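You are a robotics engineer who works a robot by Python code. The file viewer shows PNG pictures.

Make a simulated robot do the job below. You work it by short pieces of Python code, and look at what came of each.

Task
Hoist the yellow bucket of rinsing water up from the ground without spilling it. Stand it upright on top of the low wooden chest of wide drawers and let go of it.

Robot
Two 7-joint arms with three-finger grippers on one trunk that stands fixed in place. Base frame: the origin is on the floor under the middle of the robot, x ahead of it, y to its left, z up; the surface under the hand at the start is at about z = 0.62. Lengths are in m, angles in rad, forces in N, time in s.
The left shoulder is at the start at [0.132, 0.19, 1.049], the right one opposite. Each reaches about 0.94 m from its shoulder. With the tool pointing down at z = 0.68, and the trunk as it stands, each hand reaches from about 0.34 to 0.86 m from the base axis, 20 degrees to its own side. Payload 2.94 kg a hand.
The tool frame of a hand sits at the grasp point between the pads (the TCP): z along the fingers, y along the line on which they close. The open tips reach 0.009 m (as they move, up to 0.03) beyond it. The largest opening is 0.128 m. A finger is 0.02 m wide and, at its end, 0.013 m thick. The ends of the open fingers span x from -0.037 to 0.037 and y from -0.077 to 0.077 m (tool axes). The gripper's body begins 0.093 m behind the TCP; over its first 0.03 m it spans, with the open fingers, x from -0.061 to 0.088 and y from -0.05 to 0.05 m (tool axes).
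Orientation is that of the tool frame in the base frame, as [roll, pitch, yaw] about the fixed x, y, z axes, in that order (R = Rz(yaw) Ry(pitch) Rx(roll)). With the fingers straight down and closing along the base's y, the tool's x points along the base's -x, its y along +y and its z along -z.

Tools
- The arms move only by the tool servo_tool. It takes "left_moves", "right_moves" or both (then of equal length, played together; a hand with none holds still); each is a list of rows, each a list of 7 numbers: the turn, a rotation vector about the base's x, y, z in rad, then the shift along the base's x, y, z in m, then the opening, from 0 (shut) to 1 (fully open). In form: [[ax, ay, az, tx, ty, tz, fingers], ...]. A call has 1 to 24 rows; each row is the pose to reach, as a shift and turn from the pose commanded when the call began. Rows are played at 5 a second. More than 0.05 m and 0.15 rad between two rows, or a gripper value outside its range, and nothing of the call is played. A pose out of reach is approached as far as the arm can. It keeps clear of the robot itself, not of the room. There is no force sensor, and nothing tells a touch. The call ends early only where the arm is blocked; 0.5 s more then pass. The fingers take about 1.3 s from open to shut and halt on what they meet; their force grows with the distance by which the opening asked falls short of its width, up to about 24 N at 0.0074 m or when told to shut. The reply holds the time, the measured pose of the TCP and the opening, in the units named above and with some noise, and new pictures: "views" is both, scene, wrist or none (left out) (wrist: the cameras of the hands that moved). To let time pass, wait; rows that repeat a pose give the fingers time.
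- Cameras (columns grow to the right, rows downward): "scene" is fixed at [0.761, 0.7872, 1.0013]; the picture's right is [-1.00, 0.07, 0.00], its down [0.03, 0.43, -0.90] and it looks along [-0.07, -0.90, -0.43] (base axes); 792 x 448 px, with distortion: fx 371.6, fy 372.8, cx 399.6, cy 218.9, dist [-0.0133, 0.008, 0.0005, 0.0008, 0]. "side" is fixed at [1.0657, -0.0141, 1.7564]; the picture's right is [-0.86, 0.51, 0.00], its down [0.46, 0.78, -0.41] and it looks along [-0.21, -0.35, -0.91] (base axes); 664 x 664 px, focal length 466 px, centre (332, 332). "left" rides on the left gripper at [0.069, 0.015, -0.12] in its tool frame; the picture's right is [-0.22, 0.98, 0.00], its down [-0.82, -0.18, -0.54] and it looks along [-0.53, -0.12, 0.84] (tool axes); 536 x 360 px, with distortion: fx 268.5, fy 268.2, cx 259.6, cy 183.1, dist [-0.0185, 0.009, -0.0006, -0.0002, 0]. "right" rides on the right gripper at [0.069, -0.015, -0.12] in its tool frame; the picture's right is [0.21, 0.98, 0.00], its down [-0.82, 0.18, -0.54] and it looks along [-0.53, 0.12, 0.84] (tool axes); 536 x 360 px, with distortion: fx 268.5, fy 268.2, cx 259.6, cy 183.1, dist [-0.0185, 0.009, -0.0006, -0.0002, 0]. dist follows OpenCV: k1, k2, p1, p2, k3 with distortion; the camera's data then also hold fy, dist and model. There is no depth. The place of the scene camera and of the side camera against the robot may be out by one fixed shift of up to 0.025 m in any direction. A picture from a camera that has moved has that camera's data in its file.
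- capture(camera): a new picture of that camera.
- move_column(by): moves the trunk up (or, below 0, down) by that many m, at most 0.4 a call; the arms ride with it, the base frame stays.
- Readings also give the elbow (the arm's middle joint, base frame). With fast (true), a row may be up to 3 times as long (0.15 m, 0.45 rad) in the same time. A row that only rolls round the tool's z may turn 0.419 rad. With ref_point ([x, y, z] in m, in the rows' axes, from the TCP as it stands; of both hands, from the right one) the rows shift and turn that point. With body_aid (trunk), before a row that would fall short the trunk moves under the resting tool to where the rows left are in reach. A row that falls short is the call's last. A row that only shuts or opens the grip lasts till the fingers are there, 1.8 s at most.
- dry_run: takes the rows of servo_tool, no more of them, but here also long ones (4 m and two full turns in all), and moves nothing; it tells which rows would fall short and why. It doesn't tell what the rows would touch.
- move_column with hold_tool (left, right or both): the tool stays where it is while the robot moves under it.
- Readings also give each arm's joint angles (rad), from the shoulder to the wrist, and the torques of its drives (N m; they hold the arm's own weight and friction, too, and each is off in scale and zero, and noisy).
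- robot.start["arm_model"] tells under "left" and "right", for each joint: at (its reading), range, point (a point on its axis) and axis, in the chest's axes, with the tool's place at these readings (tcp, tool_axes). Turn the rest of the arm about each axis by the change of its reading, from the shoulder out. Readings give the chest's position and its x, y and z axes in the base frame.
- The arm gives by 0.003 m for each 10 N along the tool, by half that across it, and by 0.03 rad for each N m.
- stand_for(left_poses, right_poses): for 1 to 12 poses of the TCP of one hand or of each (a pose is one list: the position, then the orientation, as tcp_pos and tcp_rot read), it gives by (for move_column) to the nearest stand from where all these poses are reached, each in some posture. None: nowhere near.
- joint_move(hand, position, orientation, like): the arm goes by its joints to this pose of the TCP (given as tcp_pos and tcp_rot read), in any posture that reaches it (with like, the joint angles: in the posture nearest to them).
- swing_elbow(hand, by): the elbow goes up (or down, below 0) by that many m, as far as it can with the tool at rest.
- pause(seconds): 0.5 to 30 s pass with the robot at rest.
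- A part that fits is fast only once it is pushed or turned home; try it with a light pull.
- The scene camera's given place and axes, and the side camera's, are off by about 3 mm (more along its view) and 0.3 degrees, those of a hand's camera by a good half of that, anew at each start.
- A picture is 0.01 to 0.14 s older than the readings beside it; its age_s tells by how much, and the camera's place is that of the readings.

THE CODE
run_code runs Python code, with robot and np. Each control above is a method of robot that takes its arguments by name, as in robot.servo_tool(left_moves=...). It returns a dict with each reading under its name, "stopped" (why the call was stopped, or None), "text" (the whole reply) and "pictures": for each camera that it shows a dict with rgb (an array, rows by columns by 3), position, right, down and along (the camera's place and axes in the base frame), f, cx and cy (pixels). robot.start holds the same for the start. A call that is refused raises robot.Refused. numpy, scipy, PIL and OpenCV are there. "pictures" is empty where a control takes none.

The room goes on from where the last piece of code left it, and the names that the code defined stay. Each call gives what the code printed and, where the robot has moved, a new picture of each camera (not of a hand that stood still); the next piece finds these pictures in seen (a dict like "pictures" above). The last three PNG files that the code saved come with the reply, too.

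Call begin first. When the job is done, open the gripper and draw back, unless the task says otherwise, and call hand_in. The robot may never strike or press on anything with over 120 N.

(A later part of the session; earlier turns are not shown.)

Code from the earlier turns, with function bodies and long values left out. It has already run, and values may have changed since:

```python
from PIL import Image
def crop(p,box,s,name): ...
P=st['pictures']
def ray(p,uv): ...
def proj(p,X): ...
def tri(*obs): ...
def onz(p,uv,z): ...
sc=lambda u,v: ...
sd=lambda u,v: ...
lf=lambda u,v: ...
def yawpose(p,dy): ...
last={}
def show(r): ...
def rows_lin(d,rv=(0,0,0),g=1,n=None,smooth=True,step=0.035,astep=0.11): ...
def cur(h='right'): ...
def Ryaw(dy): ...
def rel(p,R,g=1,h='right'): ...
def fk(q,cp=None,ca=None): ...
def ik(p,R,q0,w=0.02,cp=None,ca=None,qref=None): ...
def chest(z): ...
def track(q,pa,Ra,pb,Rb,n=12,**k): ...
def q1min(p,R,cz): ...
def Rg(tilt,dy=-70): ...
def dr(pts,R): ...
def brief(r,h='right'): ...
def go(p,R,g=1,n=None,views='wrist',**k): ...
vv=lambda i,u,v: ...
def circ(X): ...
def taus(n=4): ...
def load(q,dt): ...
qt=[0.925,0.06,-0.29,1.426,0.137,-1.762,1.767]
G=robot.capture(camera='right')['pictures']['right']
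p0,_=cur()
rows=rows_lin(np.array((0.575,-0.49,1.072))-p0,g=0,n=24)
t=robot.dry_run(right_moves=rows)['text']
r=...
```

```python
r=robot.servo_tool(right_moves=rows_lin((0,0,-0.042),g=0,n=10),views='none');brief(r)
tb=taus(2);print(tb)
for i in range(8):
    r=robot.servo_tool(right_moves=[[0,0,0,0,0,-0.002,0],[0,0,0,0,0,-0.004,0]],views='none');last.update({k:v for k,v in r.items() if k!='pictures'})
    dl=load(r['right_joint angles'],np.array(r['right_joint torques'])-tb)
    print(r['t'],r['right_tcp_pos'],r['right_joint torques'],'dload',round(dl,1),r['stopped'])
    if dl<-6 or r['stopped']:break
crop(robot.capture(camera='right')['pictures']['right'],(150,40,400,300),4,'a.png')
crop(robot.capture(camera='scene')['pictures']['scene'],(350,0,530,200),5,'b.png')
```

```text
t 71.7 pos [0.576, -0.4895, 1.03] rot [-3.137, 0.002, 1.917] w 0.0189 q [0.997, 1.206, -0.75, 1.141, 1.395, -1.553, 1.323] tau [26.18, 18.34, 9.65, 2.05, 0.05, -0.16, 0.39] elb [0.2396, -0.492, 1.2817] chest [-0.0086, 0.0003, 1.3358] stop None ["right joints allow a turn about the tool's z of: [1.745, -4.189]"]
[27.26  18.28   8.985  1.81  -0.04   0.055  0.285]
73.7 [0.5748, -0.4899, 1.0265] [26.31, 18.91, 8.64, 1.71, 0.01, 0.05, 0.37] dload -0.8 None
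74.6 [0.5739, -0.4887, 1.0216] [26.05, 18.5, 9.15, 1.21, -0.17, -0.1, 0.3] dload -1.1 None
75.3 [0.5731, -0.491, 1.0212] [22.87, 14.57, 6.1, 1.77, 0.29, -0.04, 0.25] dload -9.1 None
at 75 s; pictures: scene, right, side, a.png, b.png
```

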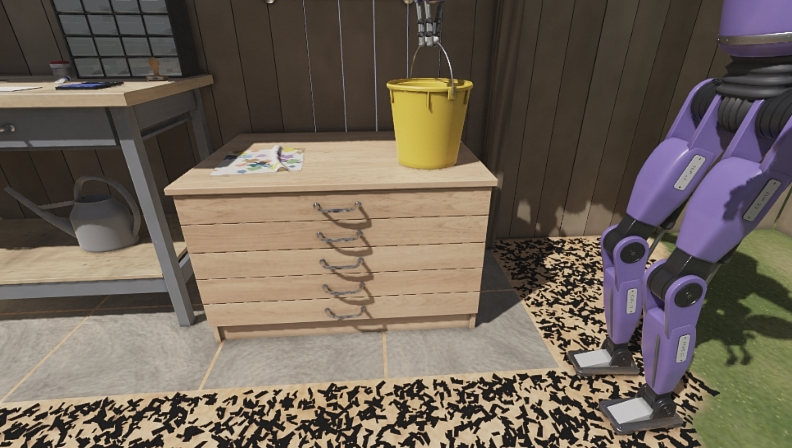

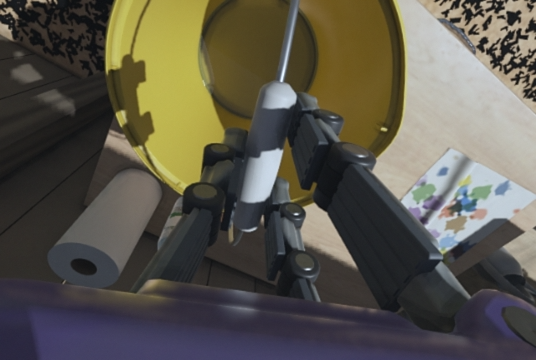

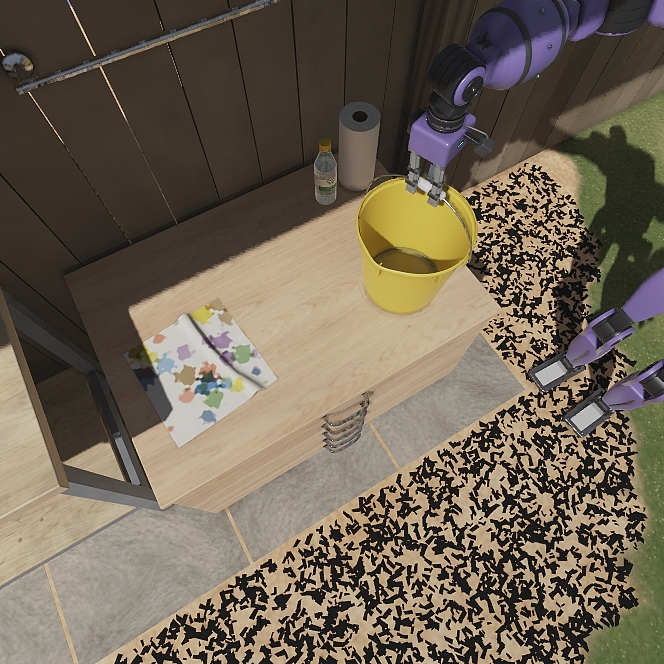

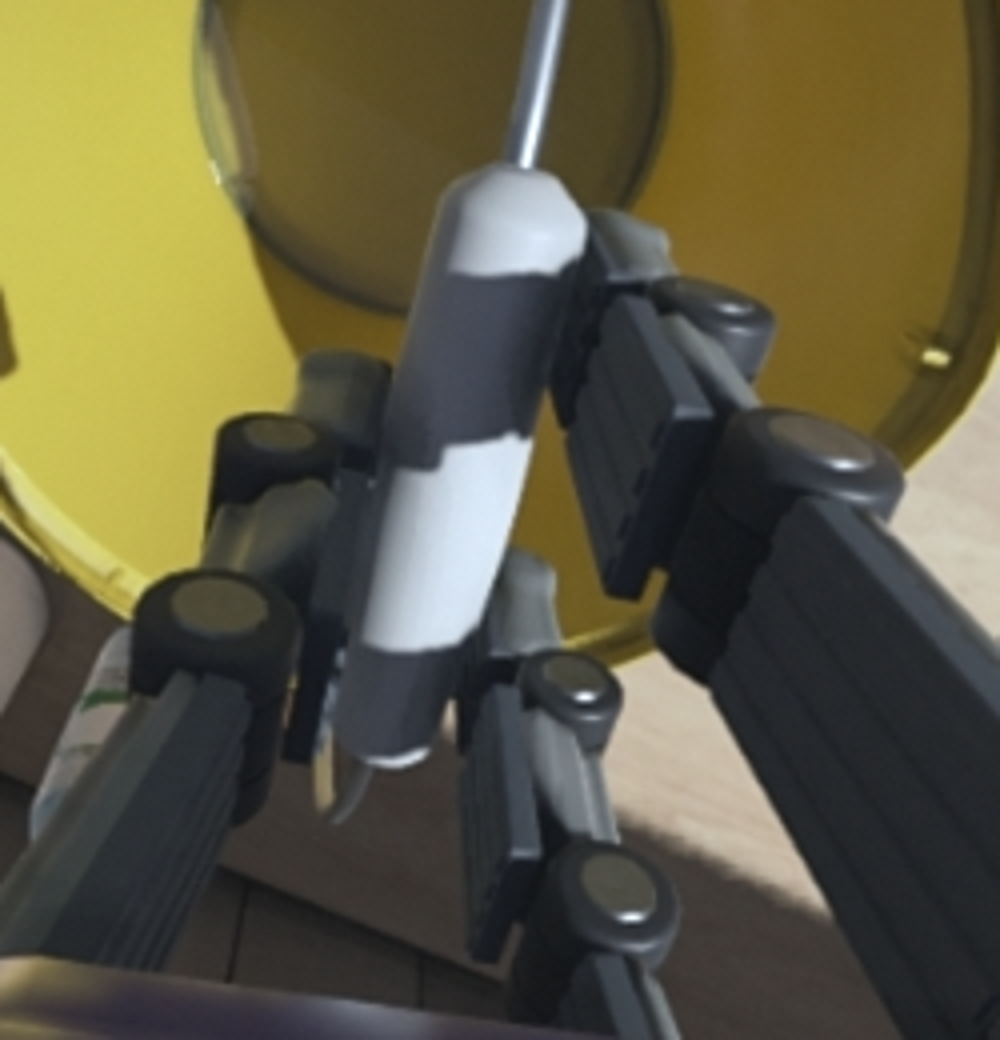

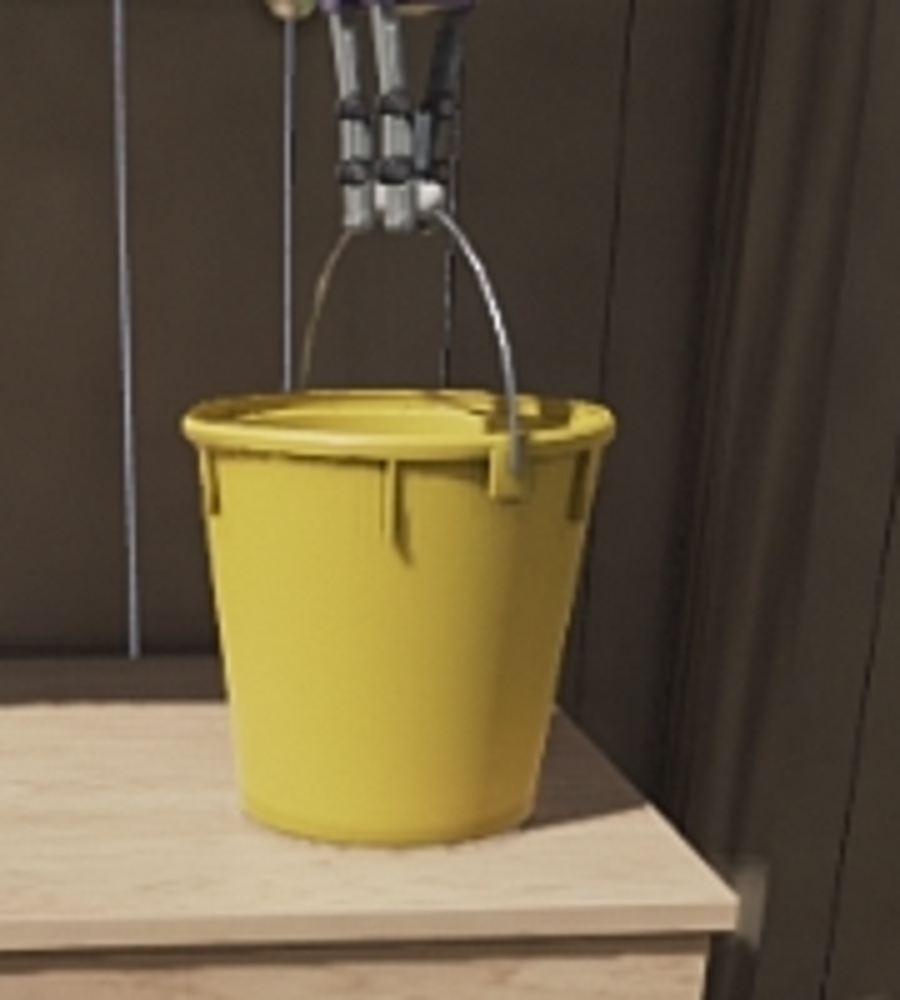

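```python
r=robot.servo_tool(right_moves=[[0,0,0,0,0,0,g] for g in (0.1,0.14,0.18,0.22,0.3,0.4,0.55,0.7,0.7)],views='wrist');brief(r)
crop(r['pictures']['right'],(100,20,450,300),3,'a.png')
rows=rows_lin((-0.0,0,0.10),g=0.7,n=10)
t=robot.dry_run(right_moves=rows)['text'];print(t)
r=robot.servo_tool(right_moves=rows,views='both');brief(r)
```

```text
t 79.4 pos [0.5743, -0.4887, 1.0195] rot [-3.135, -0.005, 1.918] w 0.0892 q [0.984, 1.192, -0.75, 1.122, 1.389, -1.541, 1.311] tau [22.26, 15.48, 6.08, 1.04, -0.09, -0.06, 0.31] elb [0.2386, -0.489, 1.2754] chest [-0.0099, -0.0001, 1.3364] stop None ["right joints allow a turn about the tool's z of: [1.745, -4.189]"]
every row is in reach
t 81.8 pos [0.574, -0.4885, 1.1194] rot [-3.135, -0.005, 1.918] w 0.0892 q [1.114, 1.274, -0.73, 1.166, 1.442, -1.702, 1.33] tau [22.29, 14.03, 5.99, 1.11, -0.1, 0.05, 0.23] elb [0.2423, -0.4963, 1.3178] chest [-0.0096, -0.0009, 1.3363] stop None ["right joints allow a turn about the tool's z of: [1.571, -4.189]"]
at 82 s; pictures: scene, right, side, a.png
```

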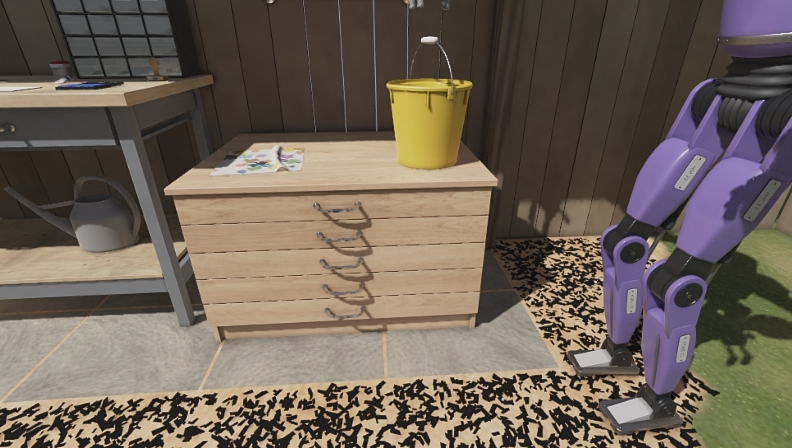

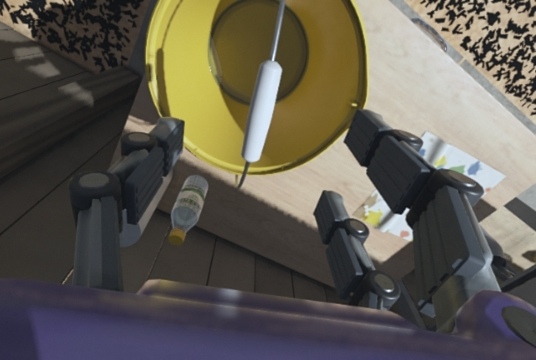

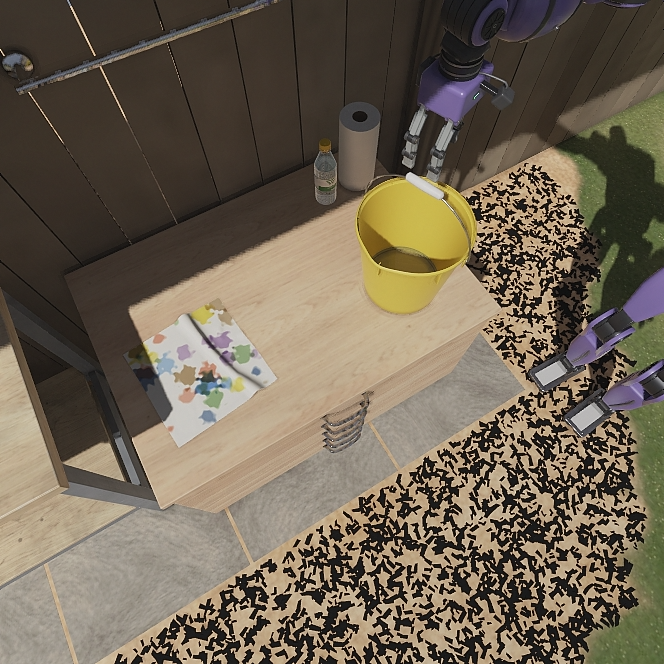

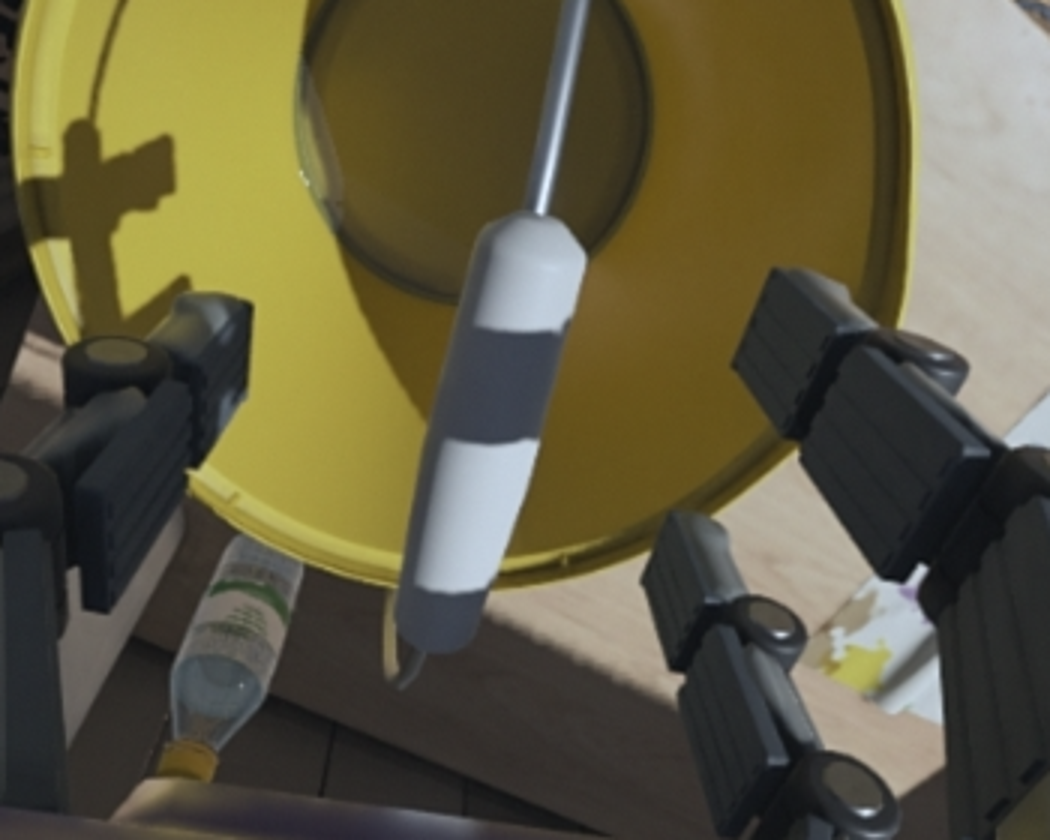

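```python
rows=rows_lin((-0.16,0.02,0.06),g=1,n=12)
t=robot.dry_run(right_moves=rows)['text'];print(t)
if t.startswith('every'):
    r=robot.servo_tool(right_moves=rows,views='none');brief(r)
robot.pause(seconds=4)
S=robot.capture(camera='side')['pictures']['side'];crop(S,(290,80,520,340),4,'a.png')
a=P['side']['rgb'];Image.fromarray(np.hstack([a,S['rgb']])).save('b.png')
```

```text
every row is in reach
t 84.4 pos [0.4133, -0.4695, 1.1767] rot [-3.136, -0.003, 1.918] w 0.1282 q [0.721, 1.803, -0.532, 1.808, 1.808, -1.536, 1.543] tau [13.13, 16.4, 7.15, -3.29, 0.0, 0.05, 0.23] elb [0.086, -0.5471, 1.4251] chest [-0.0097, -0.0009, 1.3363] stop None ["right joints allow a turn about the tool's z of: [1.396, -4.538]"]
at 88 s; pictures: scene, right, side, a.png, b.png
```

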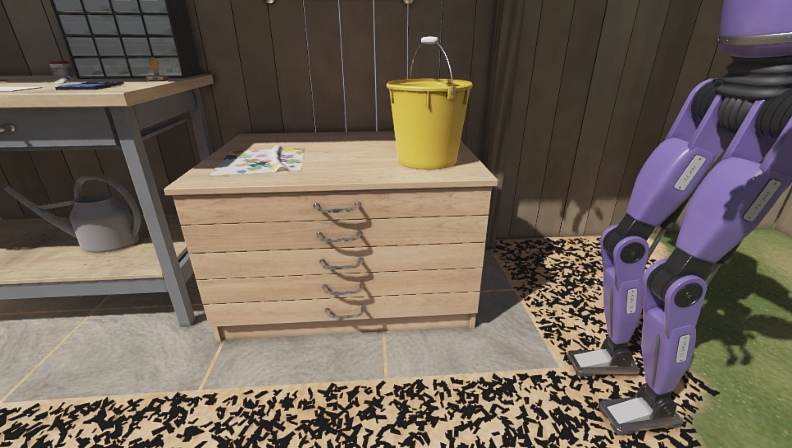

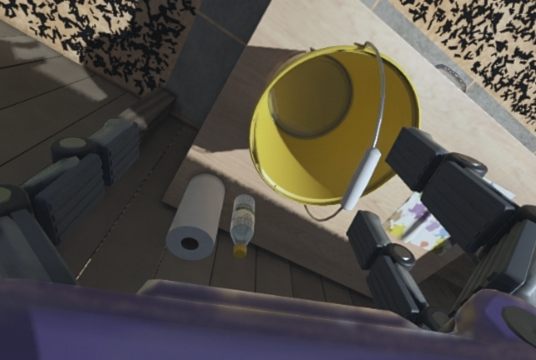

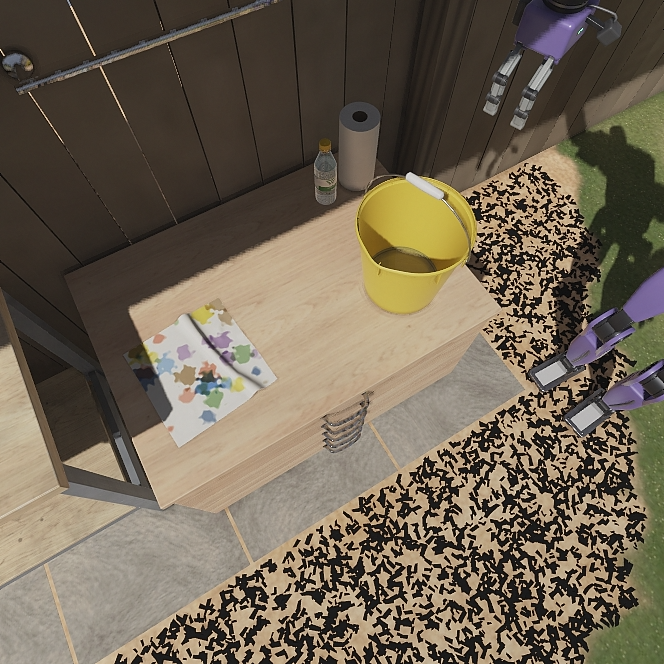

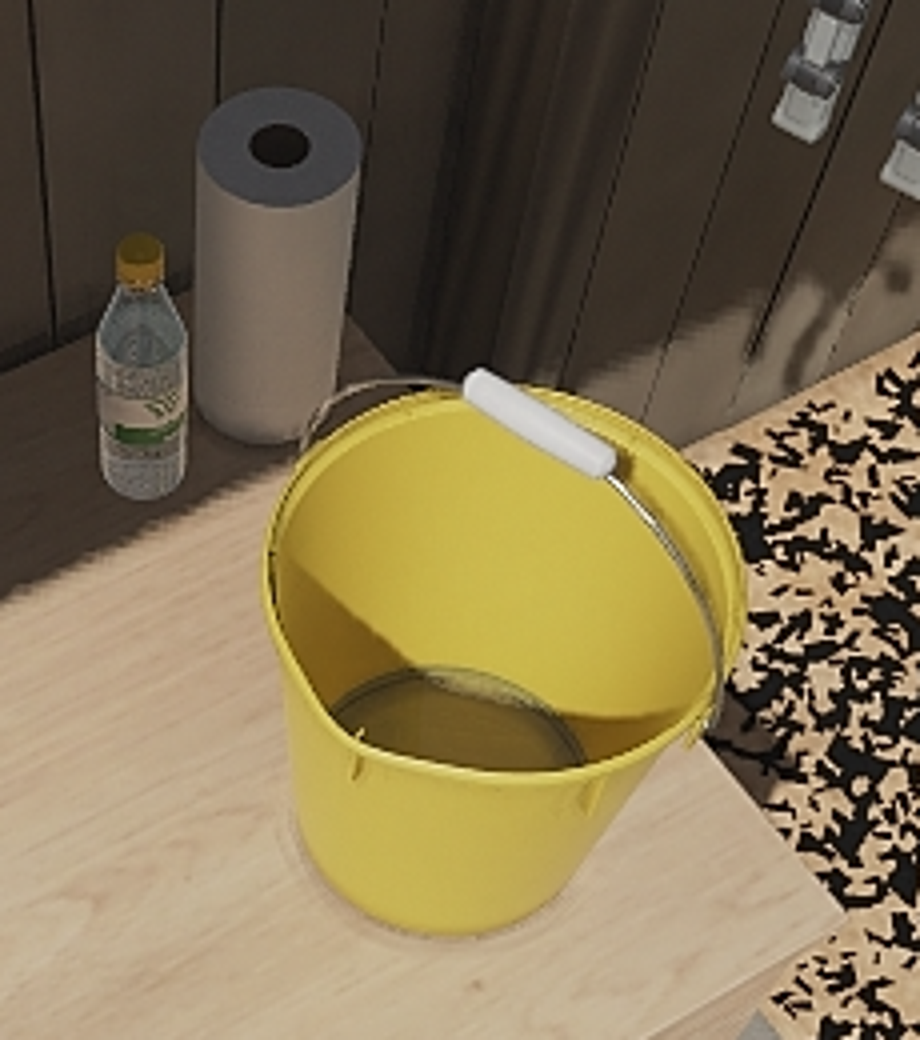

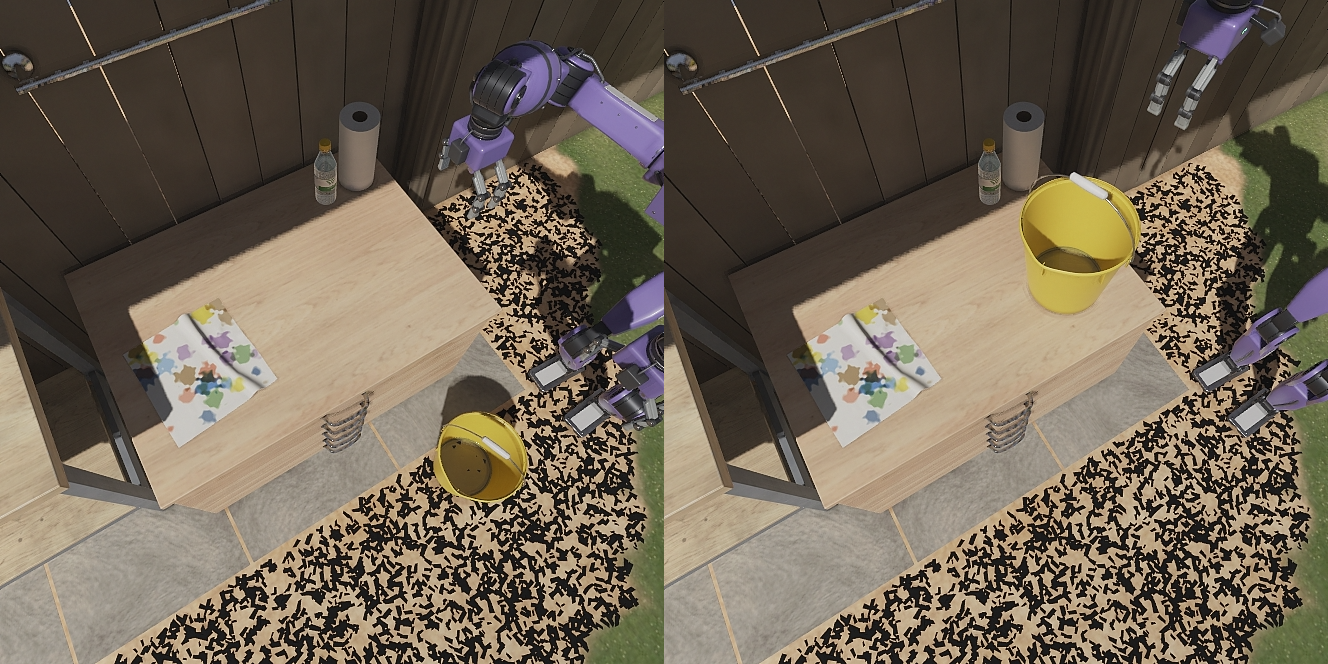

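Request:
hand_in()

```text
Handed in.
```

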